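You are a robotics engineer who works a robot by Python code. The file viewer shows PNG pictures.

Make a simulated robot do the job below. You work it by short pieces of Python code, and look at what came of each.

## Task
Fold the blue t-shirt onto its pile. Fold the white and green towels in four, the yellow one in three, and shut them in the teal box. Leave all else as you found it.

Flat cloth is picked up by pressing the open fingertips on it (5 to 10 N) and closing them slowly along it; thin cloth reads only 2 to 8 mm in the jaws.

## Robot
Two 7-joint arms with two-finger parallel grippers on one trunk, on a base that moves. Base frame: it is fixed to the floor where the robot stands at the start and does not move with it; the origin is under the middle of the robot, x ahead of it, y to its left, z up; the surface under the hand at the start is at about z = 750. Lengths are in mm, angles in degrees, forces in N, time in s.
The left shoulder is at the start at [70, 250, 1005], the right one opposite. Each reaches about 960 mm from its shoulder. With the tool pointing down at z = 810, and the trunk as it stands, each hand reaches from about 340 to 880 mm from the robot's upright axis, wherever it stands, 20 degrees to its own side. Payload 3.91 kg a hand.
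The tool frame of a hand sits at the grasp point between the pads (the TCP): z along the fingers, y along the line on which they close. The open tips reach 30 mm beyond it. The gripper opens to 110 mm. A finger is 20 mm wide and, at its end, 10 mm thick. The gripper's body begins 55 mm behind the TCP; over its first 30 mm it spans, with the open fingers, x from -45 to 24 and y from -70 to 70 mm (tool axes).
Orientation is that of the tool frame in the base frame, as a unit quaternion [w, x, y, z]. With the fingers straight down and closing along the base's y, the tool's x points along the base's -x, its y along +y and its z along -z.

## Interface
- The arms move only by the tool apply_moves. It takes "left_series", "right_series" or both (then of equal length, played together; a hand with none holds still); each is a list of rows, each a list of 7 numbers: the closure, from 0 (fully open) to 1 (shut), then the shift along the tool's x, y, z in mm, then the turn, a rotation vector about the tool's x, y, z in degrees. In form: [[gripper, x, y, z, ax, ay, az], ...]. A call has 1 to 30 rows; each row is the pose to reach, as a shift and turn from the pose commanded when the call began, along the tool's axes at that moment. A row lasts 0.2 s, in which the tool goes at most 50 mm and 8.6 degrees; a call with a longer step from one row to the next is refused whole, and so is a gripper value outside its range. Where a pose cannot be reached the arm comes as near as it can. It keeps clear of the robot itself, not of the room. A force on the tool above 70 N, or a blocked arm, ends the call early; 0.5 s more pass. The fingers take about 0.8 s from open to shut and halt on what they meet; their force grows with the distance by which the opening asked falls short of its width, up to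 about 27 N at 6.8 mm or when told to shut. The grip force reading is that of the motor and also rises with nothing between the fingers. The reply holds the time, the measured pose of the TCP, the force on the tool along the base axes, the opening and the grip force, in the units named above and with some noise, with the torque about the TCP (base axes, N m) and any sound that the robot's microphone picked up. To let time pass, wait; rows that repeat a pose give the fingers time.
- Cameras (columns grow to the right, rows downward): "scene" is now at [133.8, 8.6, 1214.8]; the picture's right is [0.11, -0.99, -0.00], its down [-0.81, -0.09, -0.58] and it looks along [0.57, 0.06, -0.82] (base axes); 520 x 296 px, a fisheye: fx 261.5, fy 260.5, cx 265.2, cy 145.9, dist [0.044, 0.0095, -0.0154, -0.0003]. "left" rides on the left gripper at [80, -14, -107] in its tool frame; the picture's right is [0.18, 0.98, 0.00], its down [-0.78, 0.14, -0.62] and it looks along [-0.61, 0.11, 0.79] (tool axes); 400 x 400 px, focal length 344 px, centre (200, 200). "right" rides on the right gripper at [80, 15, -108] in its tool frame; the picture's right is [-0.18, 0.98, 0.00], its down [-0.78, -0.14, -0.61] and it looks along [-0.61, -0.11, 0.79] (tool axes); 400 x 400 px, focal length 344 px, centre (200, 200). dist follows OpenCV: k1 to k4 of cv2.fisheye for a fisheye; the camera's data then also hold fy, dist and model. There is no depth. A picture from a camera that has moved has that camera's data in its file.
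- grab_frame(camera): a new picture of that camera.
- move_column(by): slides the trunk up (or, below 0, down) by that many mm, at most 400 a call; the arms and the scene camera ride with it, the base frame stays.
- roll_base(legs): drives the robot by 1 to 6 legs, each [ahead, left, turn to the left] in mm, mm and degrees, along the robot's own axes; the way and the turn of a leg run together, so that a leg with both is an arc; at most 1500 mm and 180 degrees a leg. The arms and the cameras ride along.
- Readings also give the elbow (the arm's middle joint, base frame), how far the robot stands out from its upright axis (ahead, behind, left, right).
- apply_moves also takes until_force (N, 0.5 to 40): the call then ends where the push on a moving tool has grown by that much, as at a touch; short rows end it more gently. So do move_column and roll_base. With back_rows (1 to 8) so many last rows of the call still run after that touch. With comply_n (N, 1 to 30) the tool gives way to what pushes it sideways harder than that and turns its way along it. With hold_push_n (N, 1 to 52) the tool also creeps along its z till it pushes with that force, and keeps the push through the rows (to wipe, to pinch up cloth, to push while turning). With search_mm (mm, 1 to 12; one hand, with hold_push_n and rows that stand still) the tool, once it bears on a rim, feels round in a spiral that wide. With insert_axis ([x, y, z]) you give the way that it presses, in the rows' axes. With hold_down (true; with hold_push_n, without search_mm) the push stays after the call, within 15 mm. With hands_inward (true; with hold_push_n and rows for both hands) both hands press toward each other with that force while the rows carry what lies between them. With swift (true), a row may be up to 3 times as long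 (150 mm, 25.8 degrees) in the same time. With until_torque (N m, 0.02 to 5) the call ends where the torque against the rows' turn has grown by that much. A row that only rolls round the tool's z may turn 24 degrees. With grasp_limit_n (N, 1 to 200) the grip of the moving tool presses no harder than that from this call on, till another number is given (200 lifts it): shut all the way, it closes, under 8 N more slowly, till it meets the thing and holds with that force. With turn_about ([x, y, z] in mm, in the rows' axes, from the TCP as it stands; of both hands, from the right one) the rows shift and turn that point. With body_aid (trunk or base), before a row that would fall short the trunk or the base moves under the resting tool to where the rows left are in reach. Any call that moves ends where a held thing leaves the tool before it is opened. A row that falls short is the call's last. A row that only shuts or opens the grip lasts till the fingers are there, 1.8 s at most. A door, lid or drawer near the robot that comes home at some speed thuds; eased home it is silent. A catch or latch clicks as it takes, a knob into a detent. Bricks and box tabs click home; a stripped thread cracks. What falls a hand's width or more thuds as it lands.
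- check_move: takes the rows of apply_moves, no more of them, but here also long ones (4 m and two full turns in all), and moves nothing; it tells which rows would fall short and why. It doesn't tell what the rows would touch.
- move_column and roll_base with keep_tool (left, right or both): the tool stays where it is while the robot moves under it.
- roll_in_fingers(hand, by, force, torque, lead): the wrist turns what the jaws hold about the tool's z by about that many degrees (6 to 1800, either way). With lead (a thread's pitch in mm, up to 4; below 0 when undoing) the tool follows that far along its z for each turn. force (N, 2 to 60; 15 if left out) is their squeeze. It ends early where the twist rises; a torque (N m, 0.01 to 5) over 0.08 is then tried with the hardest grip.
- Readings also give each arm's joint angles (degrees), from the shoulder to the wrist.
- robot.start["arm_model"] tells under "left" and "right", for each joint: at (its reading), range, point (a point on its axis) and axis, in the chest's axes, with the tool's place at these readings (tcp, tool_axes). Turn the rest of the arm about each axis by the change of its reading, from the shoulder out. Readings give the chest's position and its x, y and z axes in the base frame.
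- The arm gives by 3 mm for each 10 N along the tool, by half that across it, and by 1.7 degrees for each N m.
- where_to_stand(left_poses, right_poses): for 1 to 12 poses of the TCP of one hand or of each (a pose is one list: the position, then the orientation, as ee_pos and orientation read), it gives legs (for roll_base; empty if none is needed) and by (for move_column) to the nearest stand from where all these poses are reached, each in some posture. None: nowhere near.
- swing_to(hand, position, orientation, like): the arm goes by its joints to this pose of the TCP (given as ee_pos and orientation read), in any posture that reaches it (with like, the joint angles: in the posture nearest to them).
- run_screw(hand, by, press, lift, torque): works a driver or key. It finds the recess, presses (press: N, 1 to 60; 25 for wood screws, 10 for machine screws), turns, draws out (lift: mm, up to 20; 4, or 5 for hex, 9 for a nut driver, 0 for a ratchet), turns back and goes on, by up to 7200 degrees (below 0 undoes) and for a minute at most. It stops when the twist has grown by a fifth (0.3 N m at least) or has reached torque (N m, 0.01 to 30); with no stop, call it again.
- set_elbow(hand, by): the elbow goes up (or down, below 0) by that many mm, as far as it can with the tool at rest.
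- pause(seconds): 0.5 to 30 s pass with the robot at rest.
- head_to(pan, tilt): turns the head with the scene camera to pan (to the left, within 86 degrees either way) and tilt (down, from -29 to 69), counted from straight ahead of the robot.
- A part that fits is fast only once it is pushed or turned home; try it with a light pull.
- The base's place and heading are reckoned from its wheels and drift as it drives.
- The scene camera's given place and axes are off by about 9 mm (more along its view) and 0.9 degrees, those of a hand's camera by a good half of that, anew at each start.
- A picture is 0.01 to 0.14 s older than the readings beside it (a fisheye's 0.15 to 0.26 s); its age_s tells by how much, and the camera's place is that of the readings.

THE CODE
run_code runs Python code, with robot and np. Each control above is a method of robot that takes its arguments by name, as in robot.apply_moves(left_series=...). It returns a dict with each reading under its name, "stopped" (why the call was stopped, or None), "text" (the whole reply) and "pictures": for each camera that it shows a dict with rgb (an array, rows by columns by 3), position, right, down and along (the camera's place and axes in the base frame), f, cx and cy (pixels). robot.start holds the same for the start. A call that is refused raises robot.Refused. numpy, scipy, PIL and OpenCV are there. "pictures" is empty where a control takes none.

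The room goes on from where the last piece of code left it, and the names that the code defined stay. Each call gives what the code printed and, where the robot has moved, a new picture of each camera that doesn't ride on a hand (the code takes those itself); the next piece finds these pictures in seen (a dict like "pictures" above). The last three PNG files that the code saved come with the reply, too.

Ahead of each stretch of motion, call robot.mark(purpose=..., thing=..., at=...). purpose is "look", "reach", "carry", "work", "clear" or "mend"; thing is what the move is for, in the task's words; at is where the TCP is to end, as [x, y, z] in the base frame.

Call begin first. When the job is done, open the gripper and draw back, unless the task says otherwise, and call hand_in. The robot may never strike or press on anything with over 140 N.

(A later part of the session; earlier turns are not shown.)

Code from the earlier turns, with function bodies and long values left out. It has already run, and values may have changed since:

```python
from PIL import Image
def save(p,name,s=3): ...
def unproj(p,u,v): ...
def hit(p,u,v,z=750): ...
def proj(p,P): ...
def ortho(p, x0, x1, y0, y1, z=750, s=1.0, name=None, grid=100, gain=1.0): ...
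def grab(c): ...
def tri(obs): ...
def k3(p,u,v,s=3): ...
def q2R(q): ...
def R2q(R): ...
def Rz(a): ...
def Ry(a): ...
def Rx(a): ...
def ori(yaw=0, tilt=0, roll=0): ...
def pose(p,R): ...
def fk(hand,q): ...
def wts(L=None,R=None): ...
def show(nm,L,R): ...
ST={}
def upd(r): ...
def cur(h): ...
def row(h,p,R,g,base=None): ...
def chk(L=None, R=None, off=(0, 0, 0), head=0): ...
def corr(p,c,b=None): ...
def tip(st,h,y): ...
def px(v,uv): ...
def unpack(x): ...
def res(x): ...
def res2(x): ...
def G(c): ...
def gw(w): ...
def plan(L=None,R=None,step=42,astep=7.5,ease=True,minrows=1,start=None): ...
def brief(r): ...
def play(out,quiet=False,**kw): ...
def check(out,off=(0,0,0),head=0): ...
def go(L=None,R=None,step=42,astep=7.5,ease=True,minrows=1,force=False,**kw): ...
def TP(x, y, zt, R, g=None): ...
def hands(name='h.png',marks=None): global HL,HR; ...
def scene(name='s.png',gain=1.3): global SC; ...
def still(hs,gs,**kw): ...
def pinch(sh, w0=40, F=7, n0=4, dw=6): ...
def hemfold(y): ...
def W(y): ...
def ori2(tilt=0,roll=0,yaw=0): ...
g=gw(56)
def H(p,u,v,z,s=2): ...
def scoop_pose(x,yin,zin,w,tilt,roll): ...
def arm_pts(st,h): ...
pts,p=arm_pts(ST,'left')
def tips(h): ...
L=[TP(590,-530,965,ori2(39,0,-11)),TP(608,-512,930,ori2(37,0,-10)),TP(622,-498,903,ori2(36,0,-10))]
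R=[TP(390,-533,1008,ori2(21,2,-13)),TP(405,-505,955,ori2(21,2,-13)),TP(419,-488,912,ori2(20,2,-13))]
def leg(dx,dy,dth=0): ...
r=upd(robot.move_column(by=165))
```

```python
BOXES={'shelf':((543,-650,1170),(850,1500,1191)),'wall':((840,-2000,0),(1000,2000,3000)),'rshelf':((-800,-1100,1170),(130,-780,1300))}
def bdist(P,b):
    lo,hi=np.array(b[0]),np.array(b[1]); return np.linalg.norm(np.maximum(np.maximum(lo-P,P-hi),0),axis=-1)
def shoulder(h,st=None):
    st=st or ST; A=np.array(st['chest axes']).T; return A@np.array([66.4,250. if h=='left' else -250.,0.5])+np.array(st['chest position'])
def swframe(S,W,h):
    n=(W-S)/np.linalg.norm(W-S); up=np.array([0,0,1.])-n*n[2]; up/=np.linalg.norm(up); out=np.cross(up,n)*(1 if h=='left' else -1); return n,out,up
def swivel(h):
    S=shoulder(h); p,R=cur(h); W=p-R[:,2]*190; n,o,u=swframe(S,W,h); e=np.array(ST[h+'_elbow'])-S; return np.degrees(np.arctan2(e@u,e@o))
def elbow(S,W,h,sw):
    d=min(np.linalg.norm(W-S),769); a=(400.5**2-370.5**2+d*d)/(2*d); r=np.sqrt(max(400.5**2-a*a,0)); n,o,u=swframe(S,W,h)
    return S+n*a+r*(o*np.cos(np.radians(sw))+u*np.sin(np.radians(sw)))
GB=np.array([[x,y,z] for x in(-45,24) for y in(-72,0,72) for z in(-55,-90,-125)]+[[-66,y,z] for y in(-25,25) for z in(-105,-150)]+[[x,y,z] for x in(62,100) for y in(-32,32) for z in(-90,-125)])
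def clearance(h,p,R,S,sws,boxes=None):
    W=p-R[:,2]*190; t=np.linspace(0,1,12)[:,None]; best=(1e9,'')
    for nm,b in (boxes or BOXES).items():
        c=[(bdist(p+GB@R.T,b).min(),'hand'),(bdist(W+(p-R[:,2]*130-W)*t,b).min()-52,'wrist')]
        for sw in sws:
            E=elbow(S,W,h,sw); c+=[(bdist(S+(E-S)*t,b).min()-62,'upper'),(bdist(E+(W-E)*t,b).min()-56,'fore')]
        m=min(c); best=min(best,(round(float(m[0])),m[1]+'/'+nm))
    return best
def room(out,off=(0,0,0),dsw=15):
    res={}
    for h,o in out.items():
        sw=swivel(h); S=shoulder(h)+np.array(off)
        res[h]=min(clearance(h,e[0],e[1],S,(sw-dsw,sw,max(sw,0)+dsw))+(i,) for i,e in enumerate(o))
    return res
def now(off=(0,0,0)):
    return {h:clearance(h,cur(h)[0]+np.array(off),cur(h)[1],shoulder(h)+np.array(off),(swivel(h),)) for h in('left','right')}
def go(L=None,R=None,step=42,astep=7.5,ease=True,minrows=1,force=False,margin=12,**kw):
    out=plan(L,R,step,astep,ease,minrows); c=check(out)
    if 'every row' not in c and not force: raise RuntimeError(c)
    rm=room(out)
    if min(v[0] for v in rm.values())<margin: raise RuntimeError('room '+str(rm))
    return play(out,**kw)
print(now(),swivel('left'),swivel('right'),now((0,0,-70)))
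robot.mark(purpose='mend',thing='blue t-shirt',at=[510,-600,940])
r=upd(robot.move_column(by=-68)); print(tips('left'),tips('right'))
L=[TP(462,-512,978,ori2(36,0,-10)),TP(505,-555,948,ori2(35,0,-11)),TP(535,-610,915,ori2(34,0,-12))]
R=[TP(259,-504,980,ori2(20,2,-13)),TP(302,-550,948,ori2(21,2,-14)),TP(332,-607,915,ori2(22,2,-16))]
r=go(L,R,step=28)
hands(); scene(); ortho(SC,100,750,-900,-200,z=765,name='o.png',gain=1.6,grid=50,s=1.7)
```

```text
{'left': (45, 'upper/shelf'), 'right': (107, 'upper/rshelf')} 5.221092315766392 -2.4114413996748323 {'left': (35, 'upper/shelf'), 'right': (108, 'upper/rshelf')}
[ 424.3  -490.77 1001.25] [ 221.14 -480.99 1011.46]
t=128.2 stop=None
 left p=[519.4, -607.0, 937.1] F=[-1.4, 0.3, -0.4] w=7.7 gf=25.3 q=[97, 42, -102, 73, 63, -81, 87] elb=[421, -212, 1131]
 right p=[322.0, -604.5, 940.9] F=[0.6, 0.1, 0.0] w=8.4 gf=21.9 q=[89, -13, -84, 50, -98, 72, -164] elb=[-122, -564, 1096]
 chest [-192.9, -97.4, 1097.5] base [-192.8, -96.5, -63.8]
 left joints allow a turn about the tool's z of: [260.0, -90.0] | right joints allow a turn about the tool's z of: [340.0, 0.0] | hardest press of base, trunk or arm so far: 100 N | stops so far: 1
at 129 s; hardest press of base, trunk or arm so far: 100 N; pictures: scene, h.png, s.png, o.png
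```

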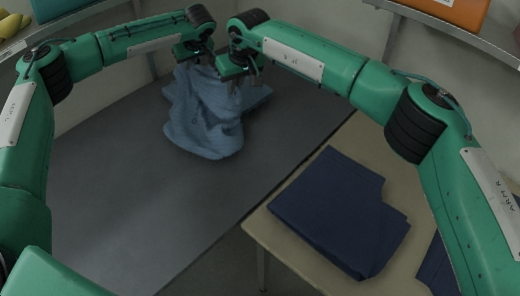

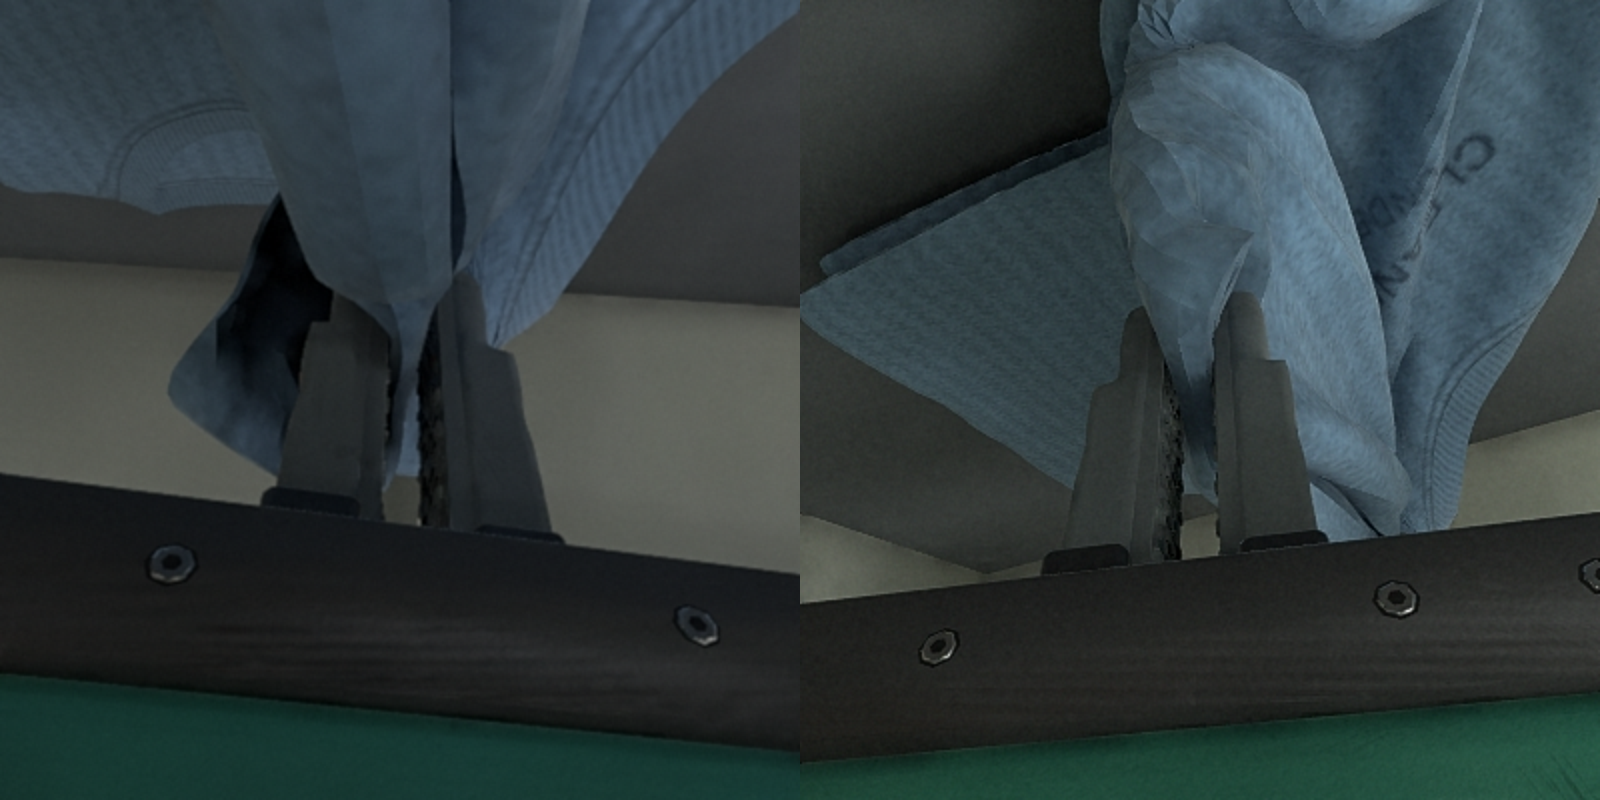

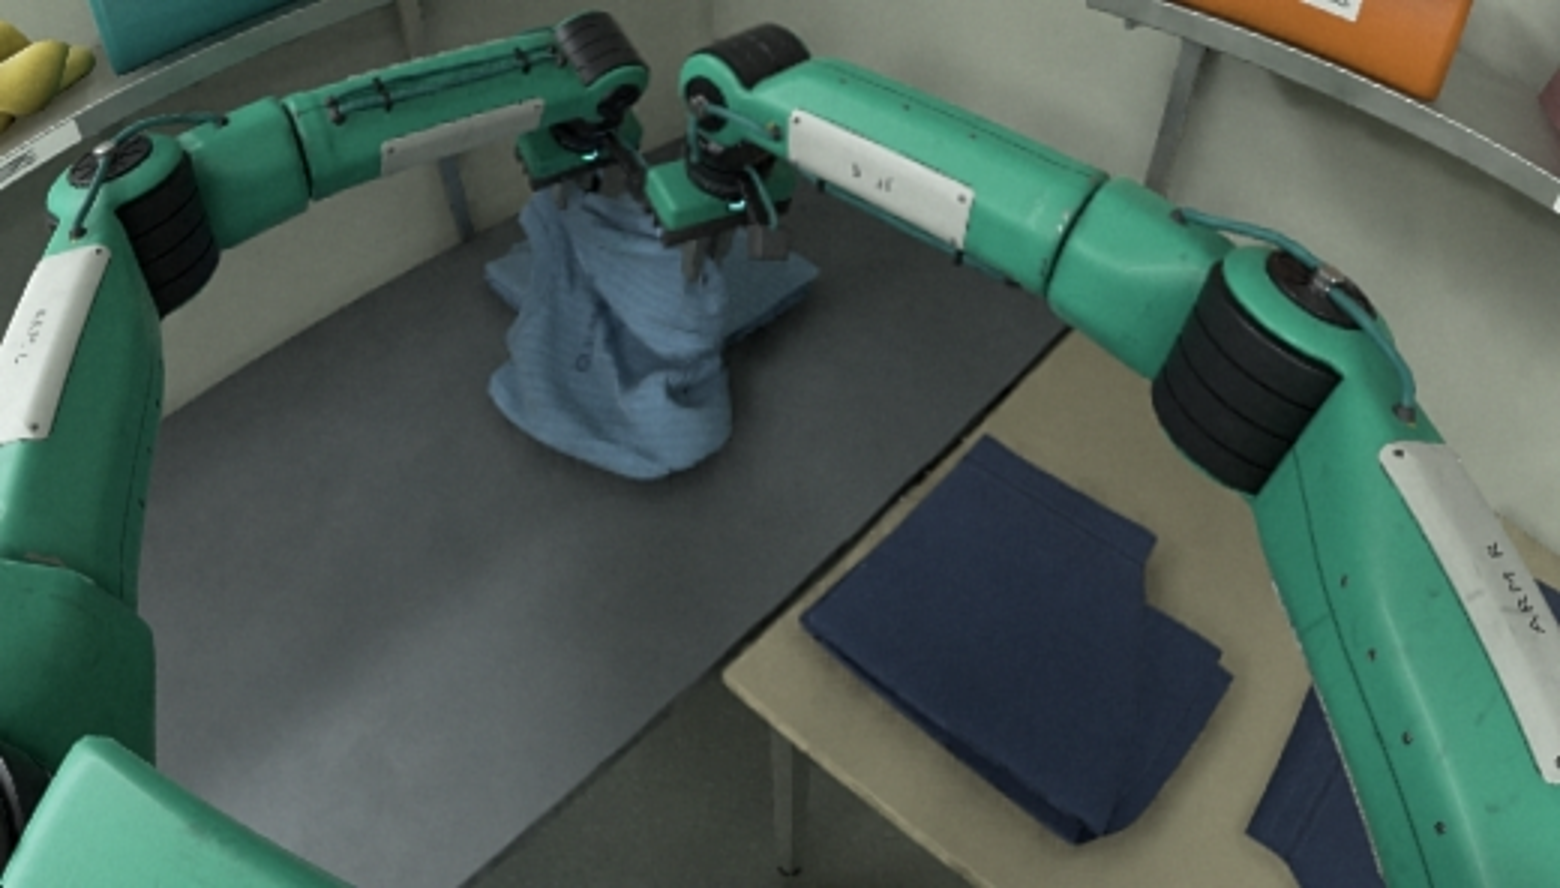

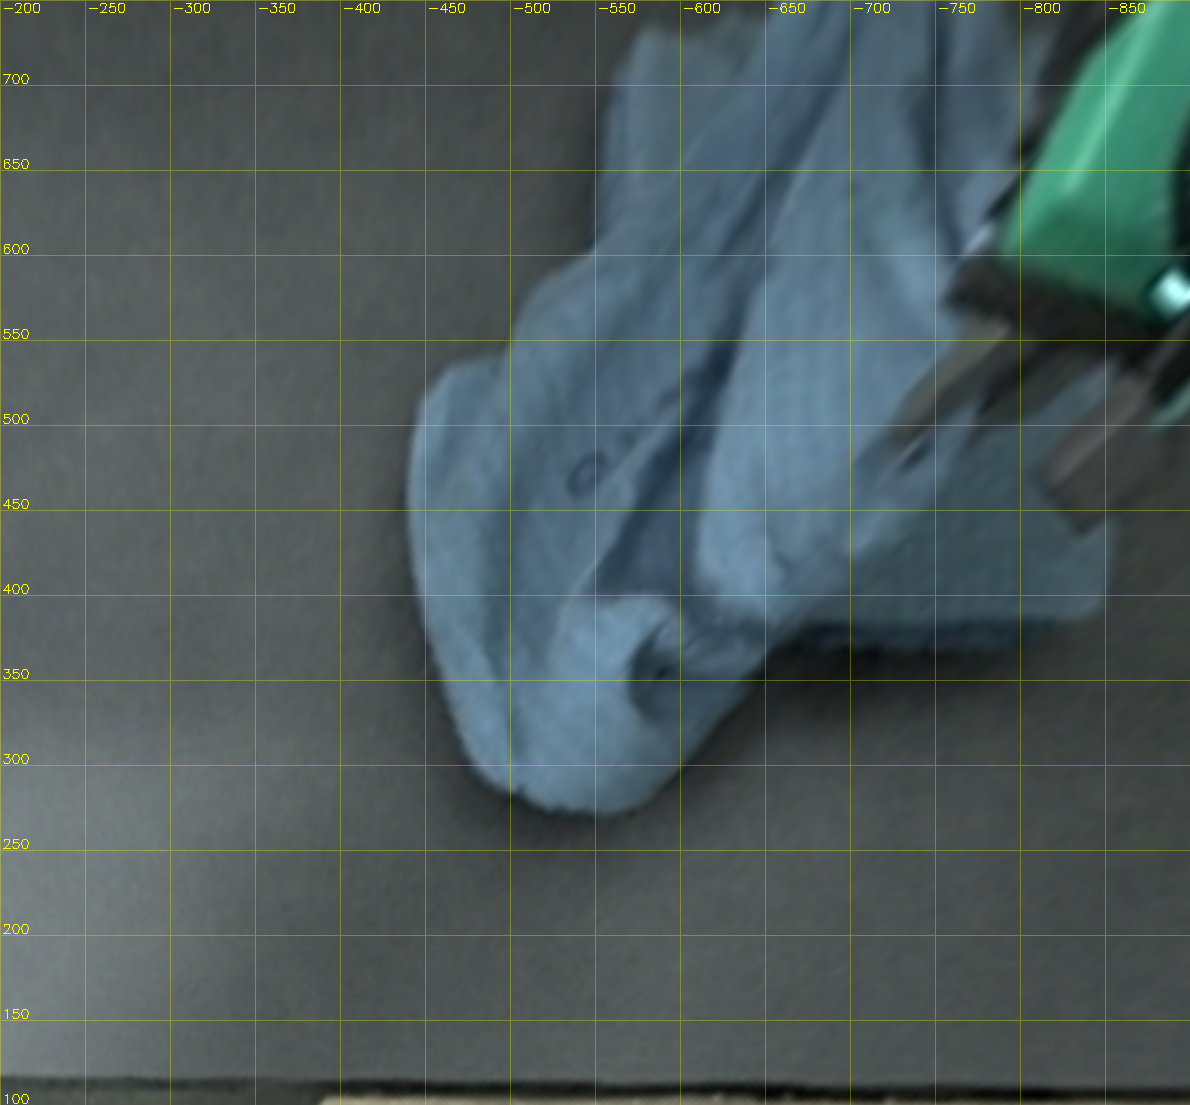

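```python
def avg(c,n=6):
    ps=[G(c) for i in range(n)]; p=dict(ps[0]); p['rgb']=np.mean([q['rgb'] for q in ps],0); return p
def crop(p,u0,v0,u1,v1,name='c.png',gain=1.6,W=1200):
    a=np.clip(np.asarray(p['rgb'],float)[v0:v1,u0:u1]*gain,0,255).astype(np.uint8); s=W/a.shape[1]
    Image.fromarray(a).resize((W,int(a.shape[0]*s)),Image.LANCZOS).save(name)
A=avg('scene'); crop(A,150,45,280,170,gain=2.0,W=1040)
```

```text
at 129 s; hardest press of base, trunk or arm so far: 100 N; pictures: c.png
```

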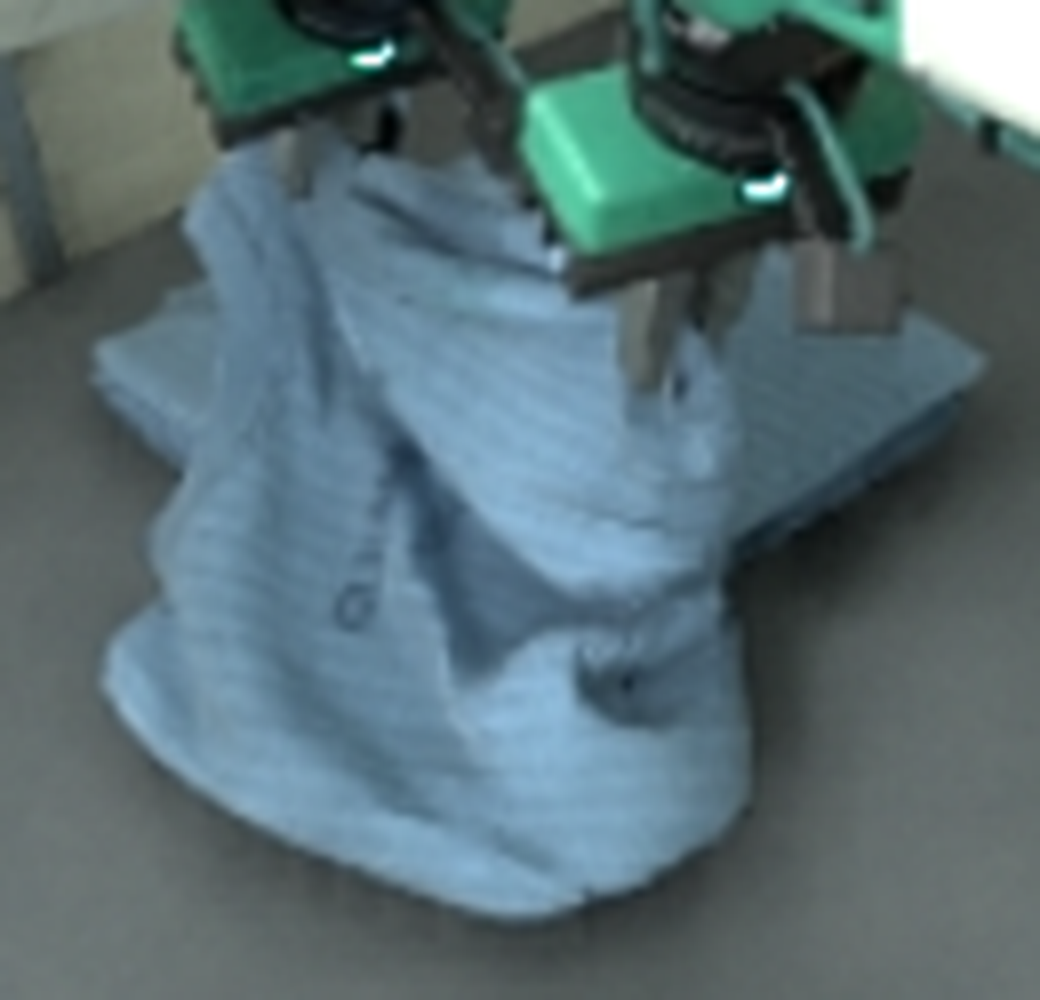

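```python
robot.mark(purpose='mend',thing='blue t-shirt',at=[410,20,1050])
for ye in (-400,-440,-480):
    L=[TP(480,-560,975,ori2(34,0,-11)),TP(432,ye,1028,ori2(33,0,-9))]
    R=[TP(277,-557,975,ori2(21,2,-14)),TP(229,ye,1028,ori2(20,2,-12))]
    o=plan(L,R,step=32); c=check(o); print(ye,c,room(o))
    if 'every row' in c: break
r=go(L,R,step=32)
print(now((0,450,0)))
r=upd(robot.roll_base(legs=[leg(0,450)])); brief(r)
hands(); scene()
```

```text
-400 every row is in reach {'left': (29, 'upper/shelf', 9), 'right': (118, 'upper/rshelf', 5)}
t=131.0 stop=None
 left p=[417.6, -397.0, 1052.3] F=[-0.8, 0.3, -0.7] w=7.7 gf=25.2 q=[110, 66, -96, 118, 70, -106, 100] elb=[454, -40, 1161]
 right p=[220.5, -398.6, 1055.1] F=[0.2, 0.1, -0.5] w=8.4 gf=22.1 q=[100, -7, -79, 90, -94, 85, -133] elb=[-156, -584, 1171]
 chest [-193.3, -95.8, 1100.3] base [-192.8, -96.5, -63.8]
 left joints allow a turn about the tool's z of: [270.0, -70.0] | right joints allow a turn about the tool's z of: [140.0, -30.0] | hardest press of base, trunk or arm so far: 100 N | stops so far: 1
{'left': (25, 'upper/shelf'), 'right': (289, 'hand/shelf')}
t=134.1 stop=None
 left p=[420.2, 43.4, 1052.1] F=[-1.0, 0.1, -0.6] w=7.7 gf=25.4 q=[110, 66, -96, 118, 70, -106, 100] elb=[460, 401, 1161]
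 right p=[223.2, 43.1, 1053.7] F=[0.5, 0.0, -0.3] w=8.4 gf=21.1 q=[100, -7, -79, 90, -94, 84, -133] elb=[-156, -137, 1170]
 chest [-187.5, 350.3, 1100.1] base [-191.5, 356.6, -64.2]
 hardest press of base, trunk or arm so far: 100 N | stops so far: 1
at 136 s; hardest press of base, trunk or arm so far: 100 N; pictures: scene, h.png, s.png
```

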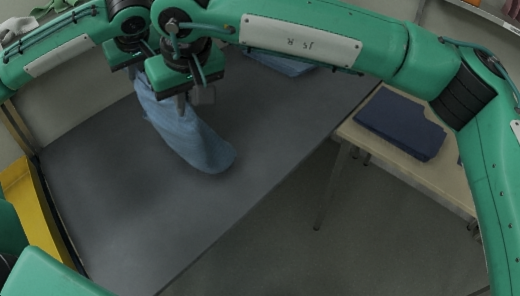

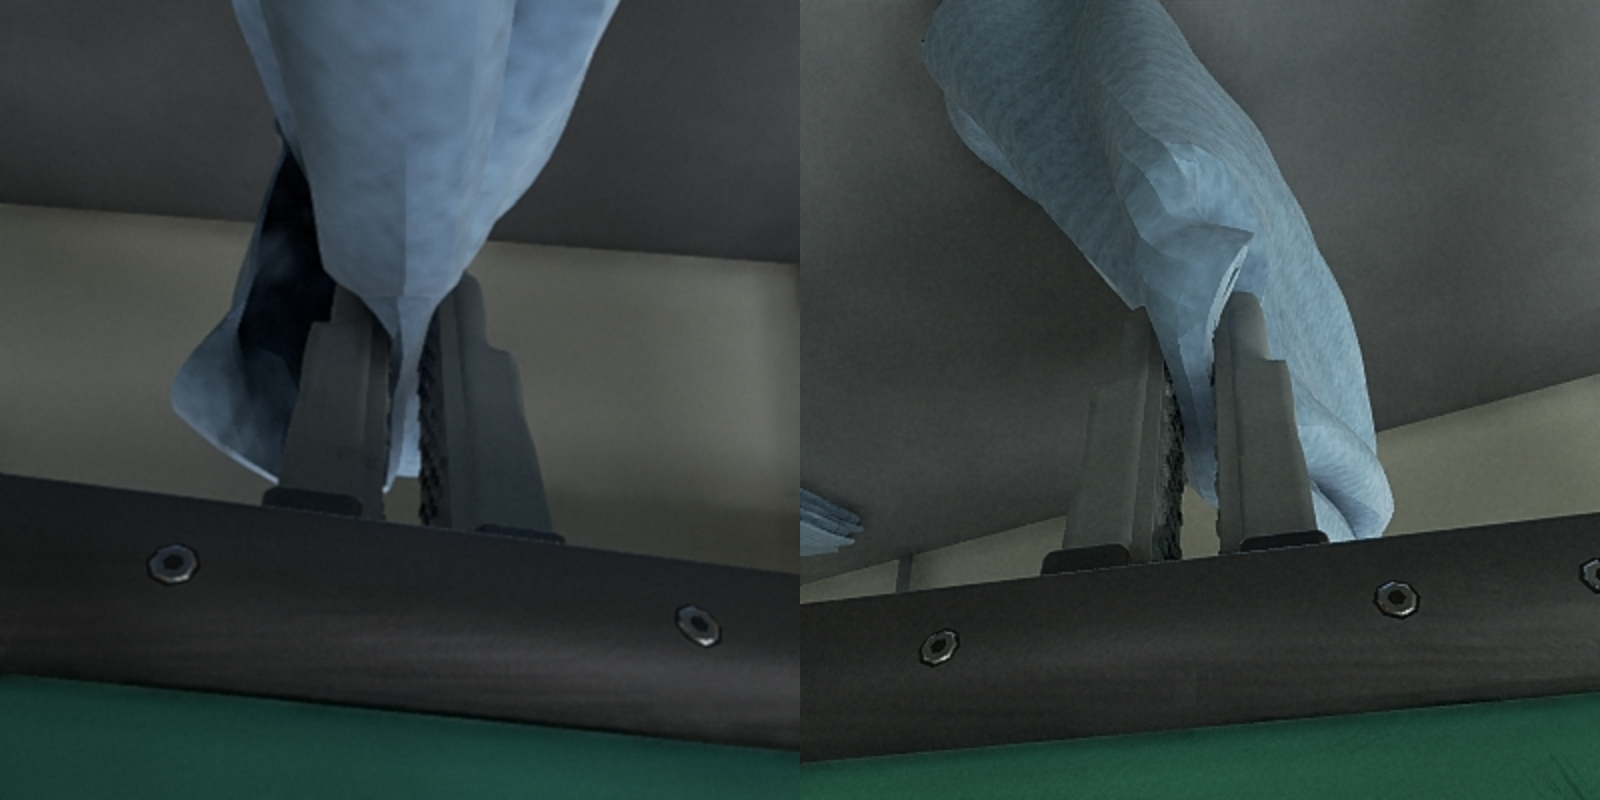

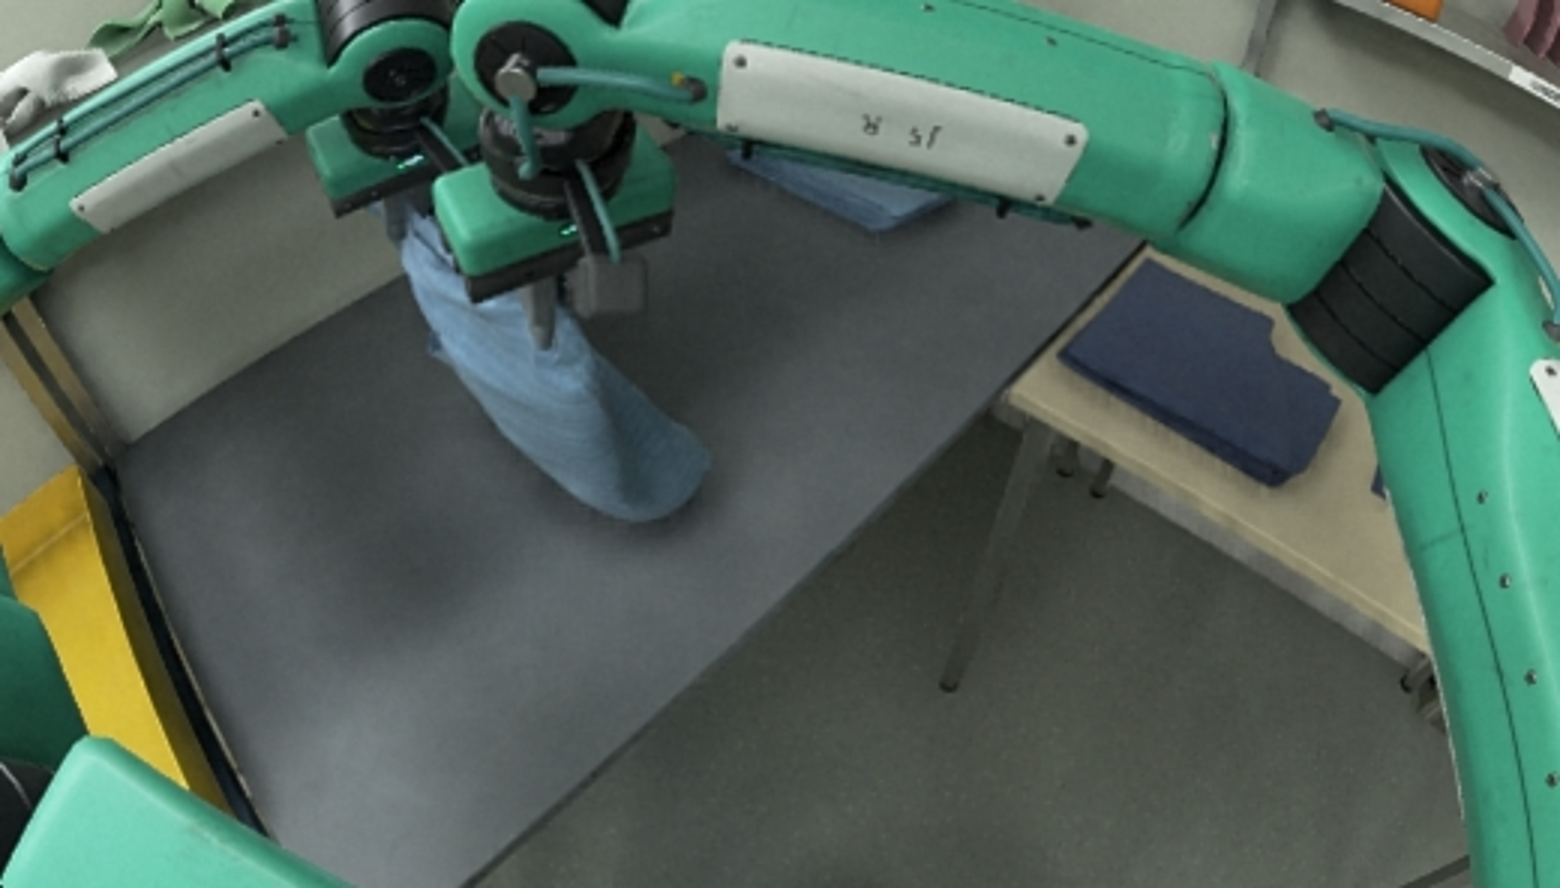

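```python
print(tri([k3(SC,709,462),k3(HR,123,45,2)]))
robot.mark(purpose='mend',thing='blue t-shirt',at=[440,-260,980])
L=[TP(436,10,1000,ori2(32,0,-9)),TP(445,-70,978,ori2(31,0,-10)),TP(455,-175,955,ori2(30,0,-12))]
R=[TP(233,10,1000,ori2(20,2,-12)),TP(242,-70,978,ori2(20,2,-14)),TP(252,-175,955,ori2(22,2,-18))]
r=go(L,R,step=26)
r=upd(robot.roll_base(legs=[leg(0,-100)])); print(r['stopped'])
hands(); scene()
```

```text
(array([245.9, -77.5, 799.2]), [2.5, 2.5])
t=138.5 stop=None
 left p=[440.3, -170.1, 980.5] F=[-1.0, 0.5, -0.3] w=7.7 gf=25.6 q=[99, 40, -97, 81, 67, -91, 93] elb=[418, 217, 1148]
 right p=[241.2, -170.6, 982.6] F=[0.4, 0.3, 0.0] w=8.4 gf=22.1 q=[92, 1, -84, 71, -98, 76, -155] elb=[-199, -171, 1119]
 chest [-187.7, 349.8, 1099.9] base [-191.5, 356.5, -64.2]
 left joints allow a turn about the tool's z of: [260.0, -80.0] | right joints allow a turn about the tool's z of: [350.0, -10.0] | hardest press of base, trunk or arm so far: 100 N | stops so far: 1
None
at 141 s; hardest press of base, trunk or arm so far: 100 N; pictures: scene, h.png, s.png
```

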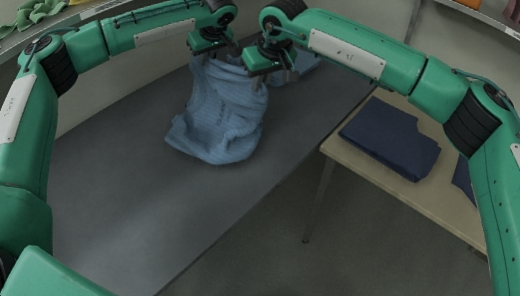

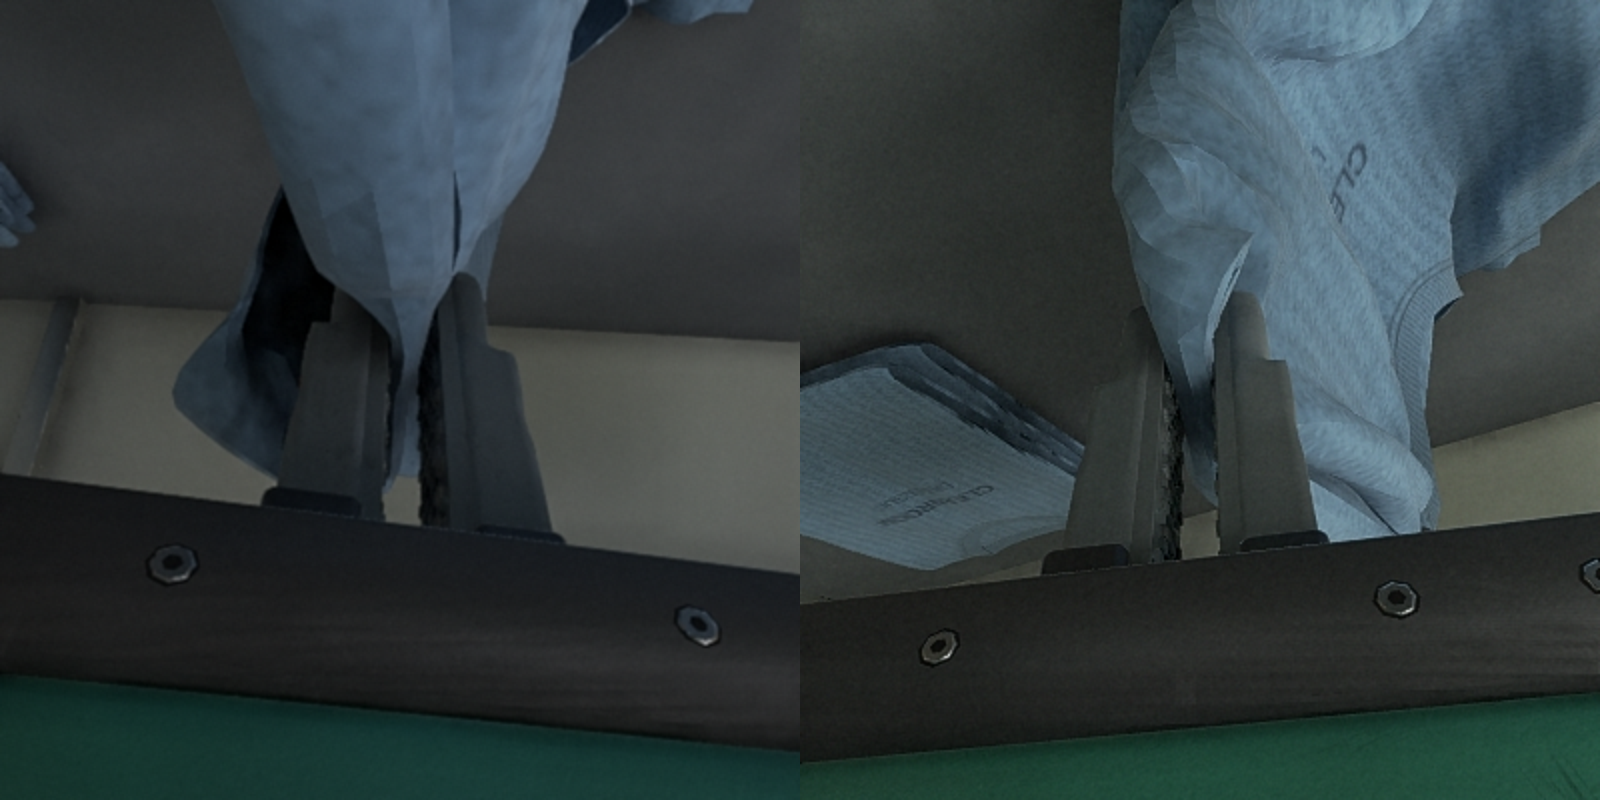

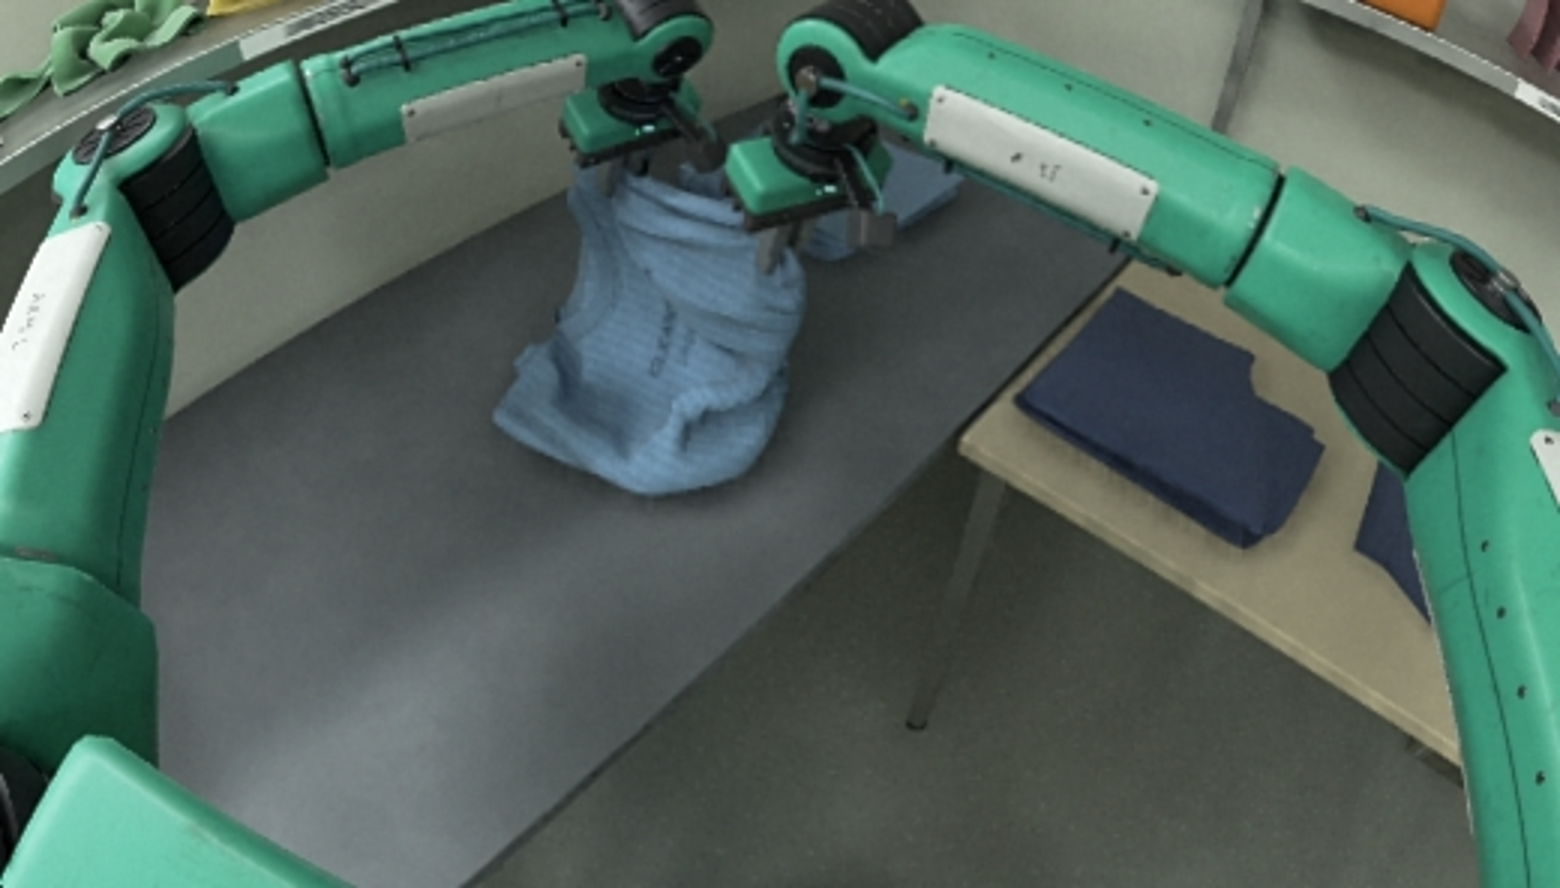

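```python
robot.mark(purpose='mend',thing='blue t-shirt',at=[590,-410,830])
r=upd(robot.move_column(by=-97)); print(r['stopped'],now(),now((150,-120,0)))
assert min(v[0] for v in now((150,-120,0)).values())>25
r=upd(robot.roll_base(legs=[leg(150,-120)])); brief(r)
l,rr=tips('left'),tips('right'); print(l,rr)
r=go([TP(l[0],l[1]-25,800,ori2(24,0,-10))],[TP(l[0]-208,rr[1]-25,800,ori2(16,4,-16))],step=25)
hands(); A=avg('scene'); save({'rgb':np.clip(A['rgb']*1.5,0,255)},'s.png'); ortho(A,200,850,-650,0,z=765,name='o.png',gain=1.8,grid=50,s=1.7)
```

```text
None {'left': (111, 'upper/shelf'), 'right': (316, 'hand/shelf')} {'left': (56, 'upper/shelf'), 'right': (186, 'hand/shelf')}
t=145.3 stop=None
 left p=[591.9, -391.6, 882.7] F=[-1.2, 0.4, -0.4] w=7.7 gf=25.4 q=[99, 39, -97, 80, 67, -91, 92] elb=[567, -5, 1051]
 right p=[392.6, -392.7, 885.6] F=[0.5, 0.1, -0.1] w=8.4 gf=21.5 q=[92, 1, -84, 71, -98, 76, -155] elb=[-49, -394, 1022]
 chest [-38.2, 126.9, 1002.2] base [-43.7, 132.0, -64.0]
 hardest press of base, trunk or arm so far: 100 N | stops so far: 1
[ 606.08 -394.51  857.57] [ 403.27 -395.2   858.75]
Traceback (most recent call last):
  File "code53", line 7, in <module>
    r=go([TP(l[0],l[1]-25,800,ori2(24,0,-10))],[TP(l[0]-208,rr[1]-25,800,ori2(16,4,-16))],step=25)
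  File "code49", line 35, in go
    if min(v[0] for v in rm.values())<margin: raise RuntimeError('room '+str(rm))
                                              ^^^^^^^^^^^^^^^^^^^^^^^^^^^^^^^^^^^
RuntimeError: room {'left': (6, 'upper/shelf', 0), 'right': (190, 'hand/shelf', 0)}
at 145 s; hardest press of base, trunk or arm so far: 100 N; pictures: scene
```

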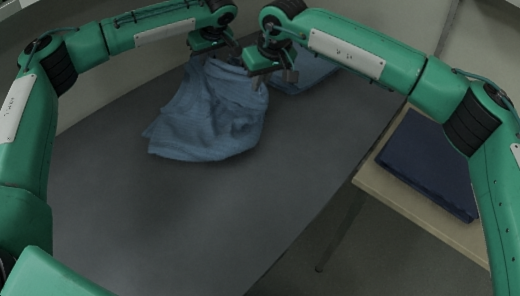

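```python
hands(); A=avg('scene'); crop(A,130,40,290,175,gain=2.0,W=1200); ortho(A,200,850,-650,0,z=765,name='o.png',gain=1.8,grid=50,s=1.7)
```

```text
at 145 s; hardest press of base, trunk or arm so far: 100 N; pictures: h.png, c.png, o.png
```

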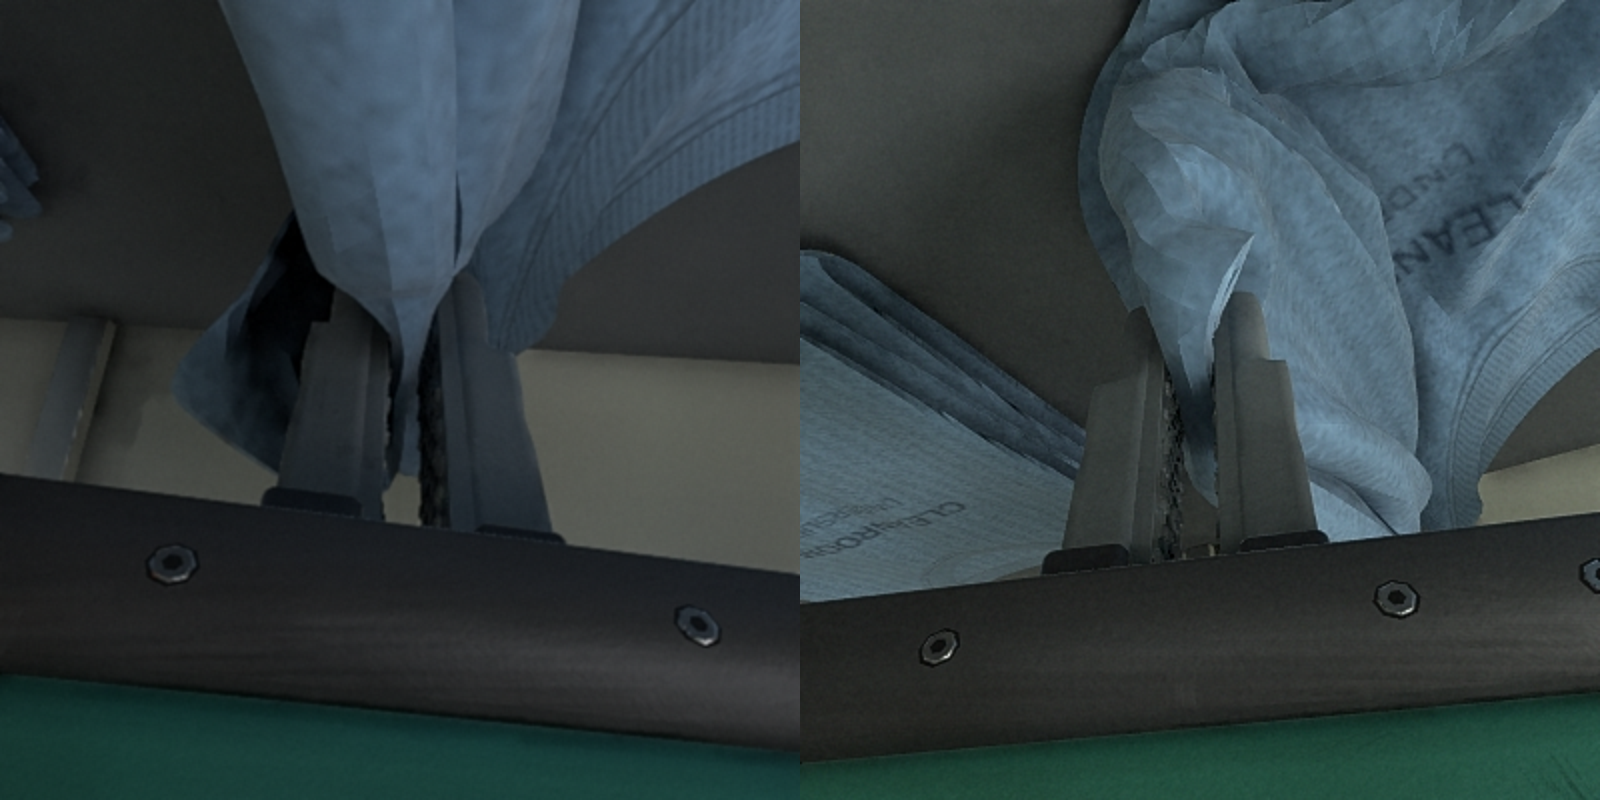

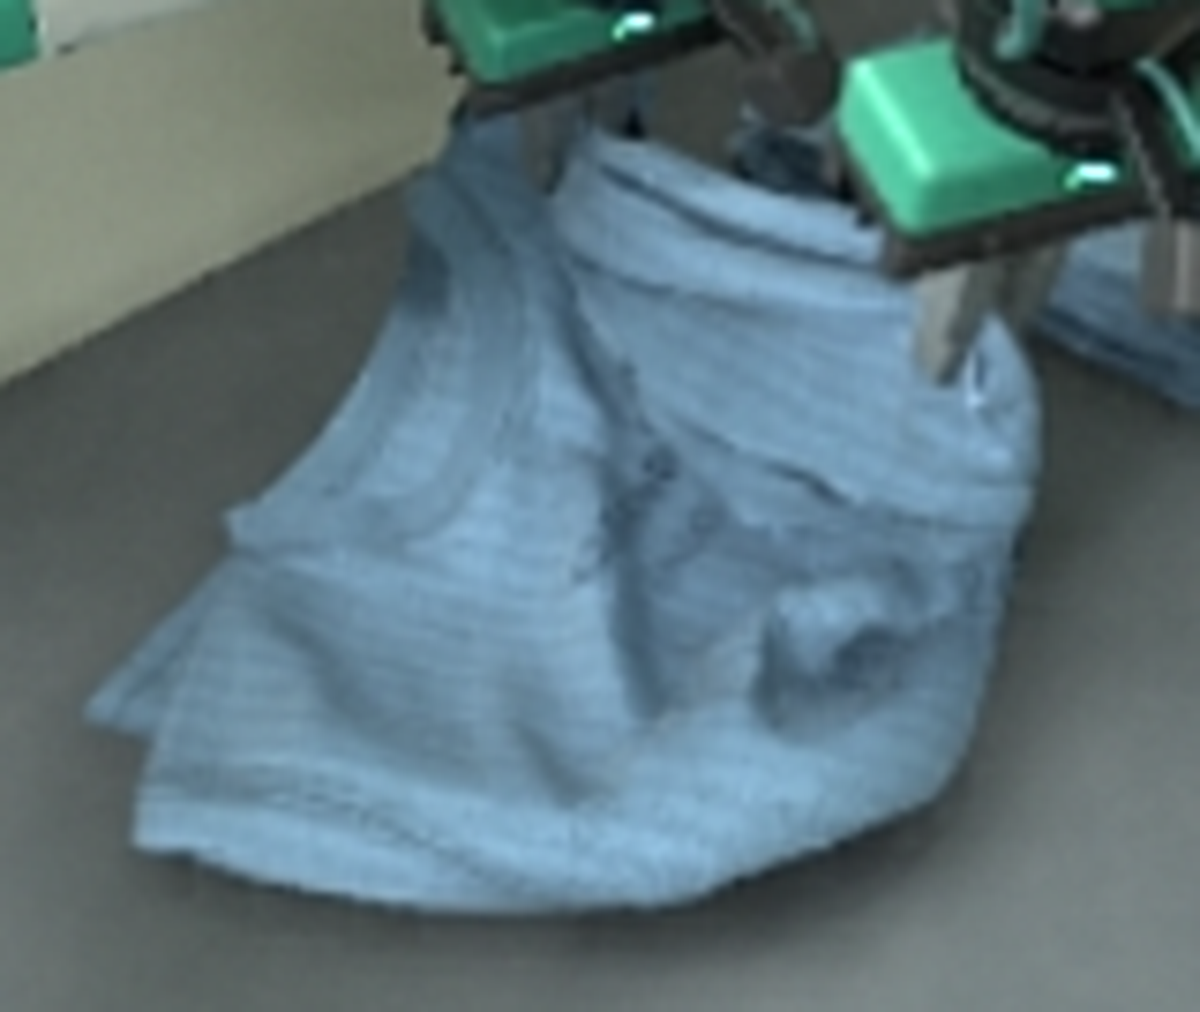

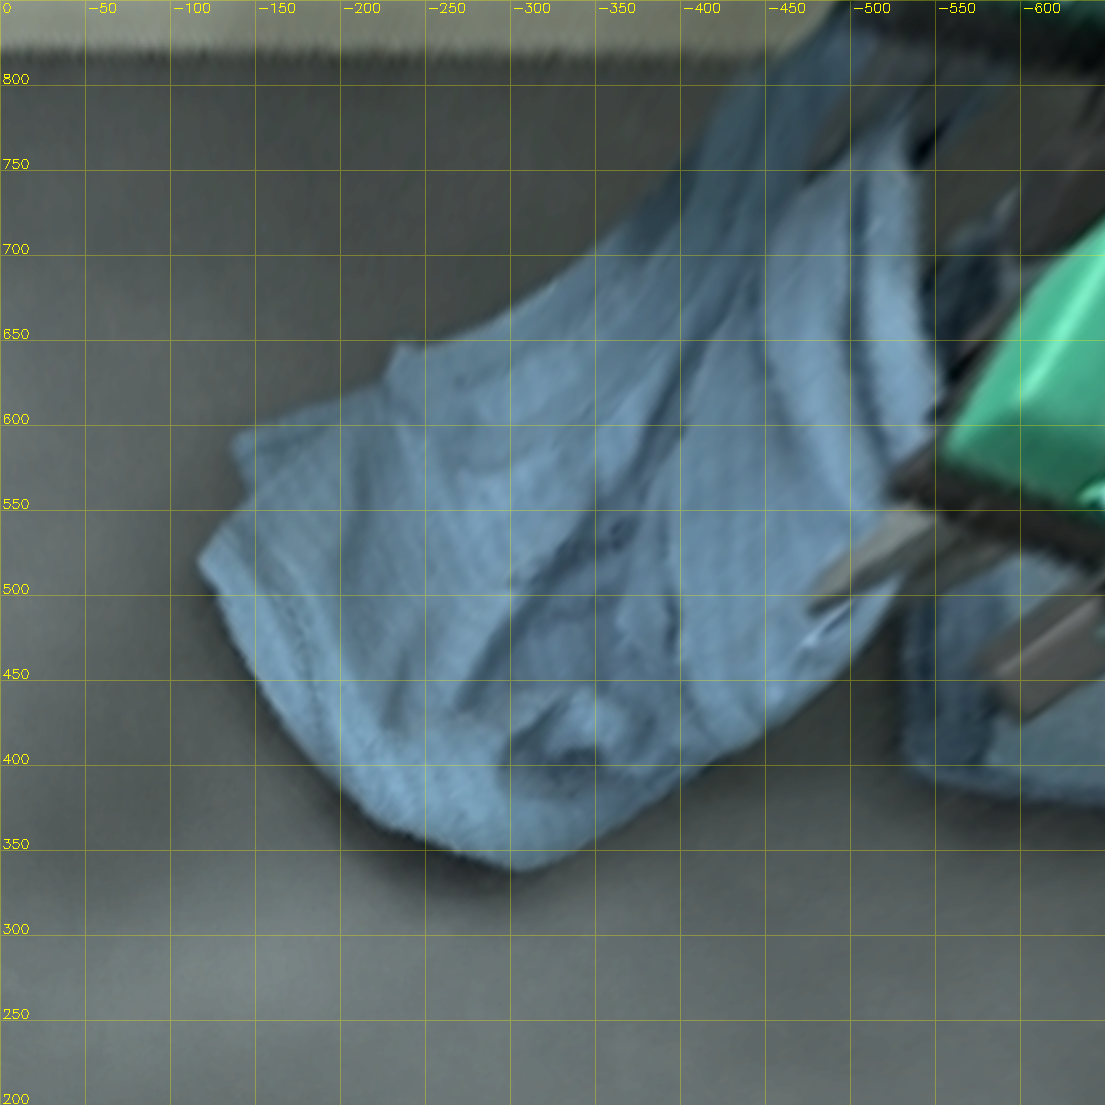

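```python
robot.mark(purpose='mend',thing='blue t-shirt',at=[600,-445,815])
RL=ori2(22,12,-8); RR=ori2(14,22,-16)
r=go([TP(612,-415,825,ori2(26,6,-10)),TP(618,-432,786,RL)],[TP(405,-413,825,ori2(18,12,-17)),TP(406,-425,786,RR)],step=25,margin=0,quiet=True)
r=still(['left','right'],[gw(34)])
robot.mark(purpose='clear',thing='blue t-shirt',at=[480,-440,900])
g=gw(34)
r=go([TP(612,-452,815,RL,g),TP(585,-465,850,ori2(24,6,-10)),TP(500,-420,880,ori2(20,0,-25))],[TP(402,-448,815,RR,g),TP(370,-480,855,ori2(16,10,-20)),TP(200,-500,880,ori2(10,0,-50))],margin=0)
hands(); A=avg('scene'); crop(A,130,40,290,175,gain=2.0,W=1200); ortho(A,200,850,-650,0,z=765,name='o.png',gain=1.8,grid=50,s=1.7)
```

```text
Traceback (most recent call last):
  File "code55", line 4, in <module>
    r=go([TP(612,-415,825,ori2(26,6,-10)),TP(618,-432,786,RL)],[TP(405,-413,825,ori2(18,12,-17)),TP(406,-425,786,RR)],step=25,margin=0,quiet=True)
  File "code49", line 33, in go
    if 'every row' not in c and not force: raise RuntimeError(c)
                                           ^^^^^^^^^^^^^^^^^^^^^
RuntimeError: right hand would fall short: row 4, 5 (row 4: joint 7 at its end (1 is at the shoulder); short by 6.0 mm and 1.0 degrees; another posture of the arm reaches the last pose; with body_aid the robot looks for a place from which the rows are in reach)
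at 145 s; hardest press of base, trunk or arm so far: 100 N; pictures: scene
```

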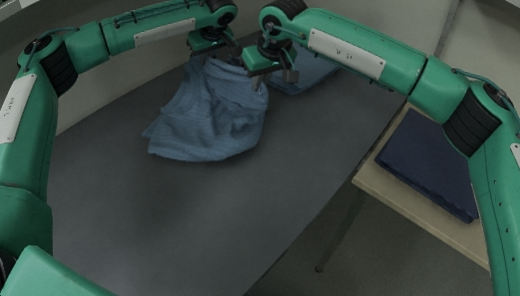

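```python
RL=ori2(22,12,-8); RR=ori2(16,14,-26)
r=go([TP(612,-415,825,ori2(26,6,-10)),TP(618,-432,786,RL)],[TP(405,-413,825,ori2(19,8,-22)),TP(406,-425,786,RR)],step=25,margin=0,quiet=True)
r=still(['left','right'],[gw(34)])
robot.mark(purpose='clear',thing='blue t-shirt',at=[480,-440,900])
g=gw(34)
r=go([TP(612,-450,815,RL,g),TP(585,-462,850,ori2(24,6,-12)),TP(470,-420,880,ori2(15,0,-35))],[TP(402,-444,815,RR,g),TP(360,-470,855,ori2(16,6,-34)),TP(170,-440,880,ori2(5,0,-60))],margin=0)
hands(); A=avg('scene'); crop(A,130,40,290,175,gain=2.0,W=1200); ortho(A,200,850,-650,0,z=765,name='o.png',gain=1.8,grid=50,s=1.7)
```

```text
Traceback (most recent call last):
  File "code56", line 7, in <module>
    r=go([TP(612,-450,815,RL,g),TP(585,-462,850,ori2(24,6,-12)),TP(470,-420,880,ori2(15,0,-35))],[TP(402,-444,815,RR,g),TP(360,-470,855,ori2(16,6,-34)),TP(170,-440,880,ori2(5,0,-60))],margin=0)
  File "code49", line 35, in go
    if min(v[0] for v in rm.values())<margin: raise RuntimeError('room '+str(rm))
                                              ^^^^^^^^^^^^^^^^^^^^^^^^^^^^^^^^^^^
RuntimeError: room {'left': (-28, 'upper/shelf', 7), 'right': (203, 'fore/shelf', 1)}
at 152 s; hardest press of base, trunk or arm so far: 100 N; pictures: scene
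```

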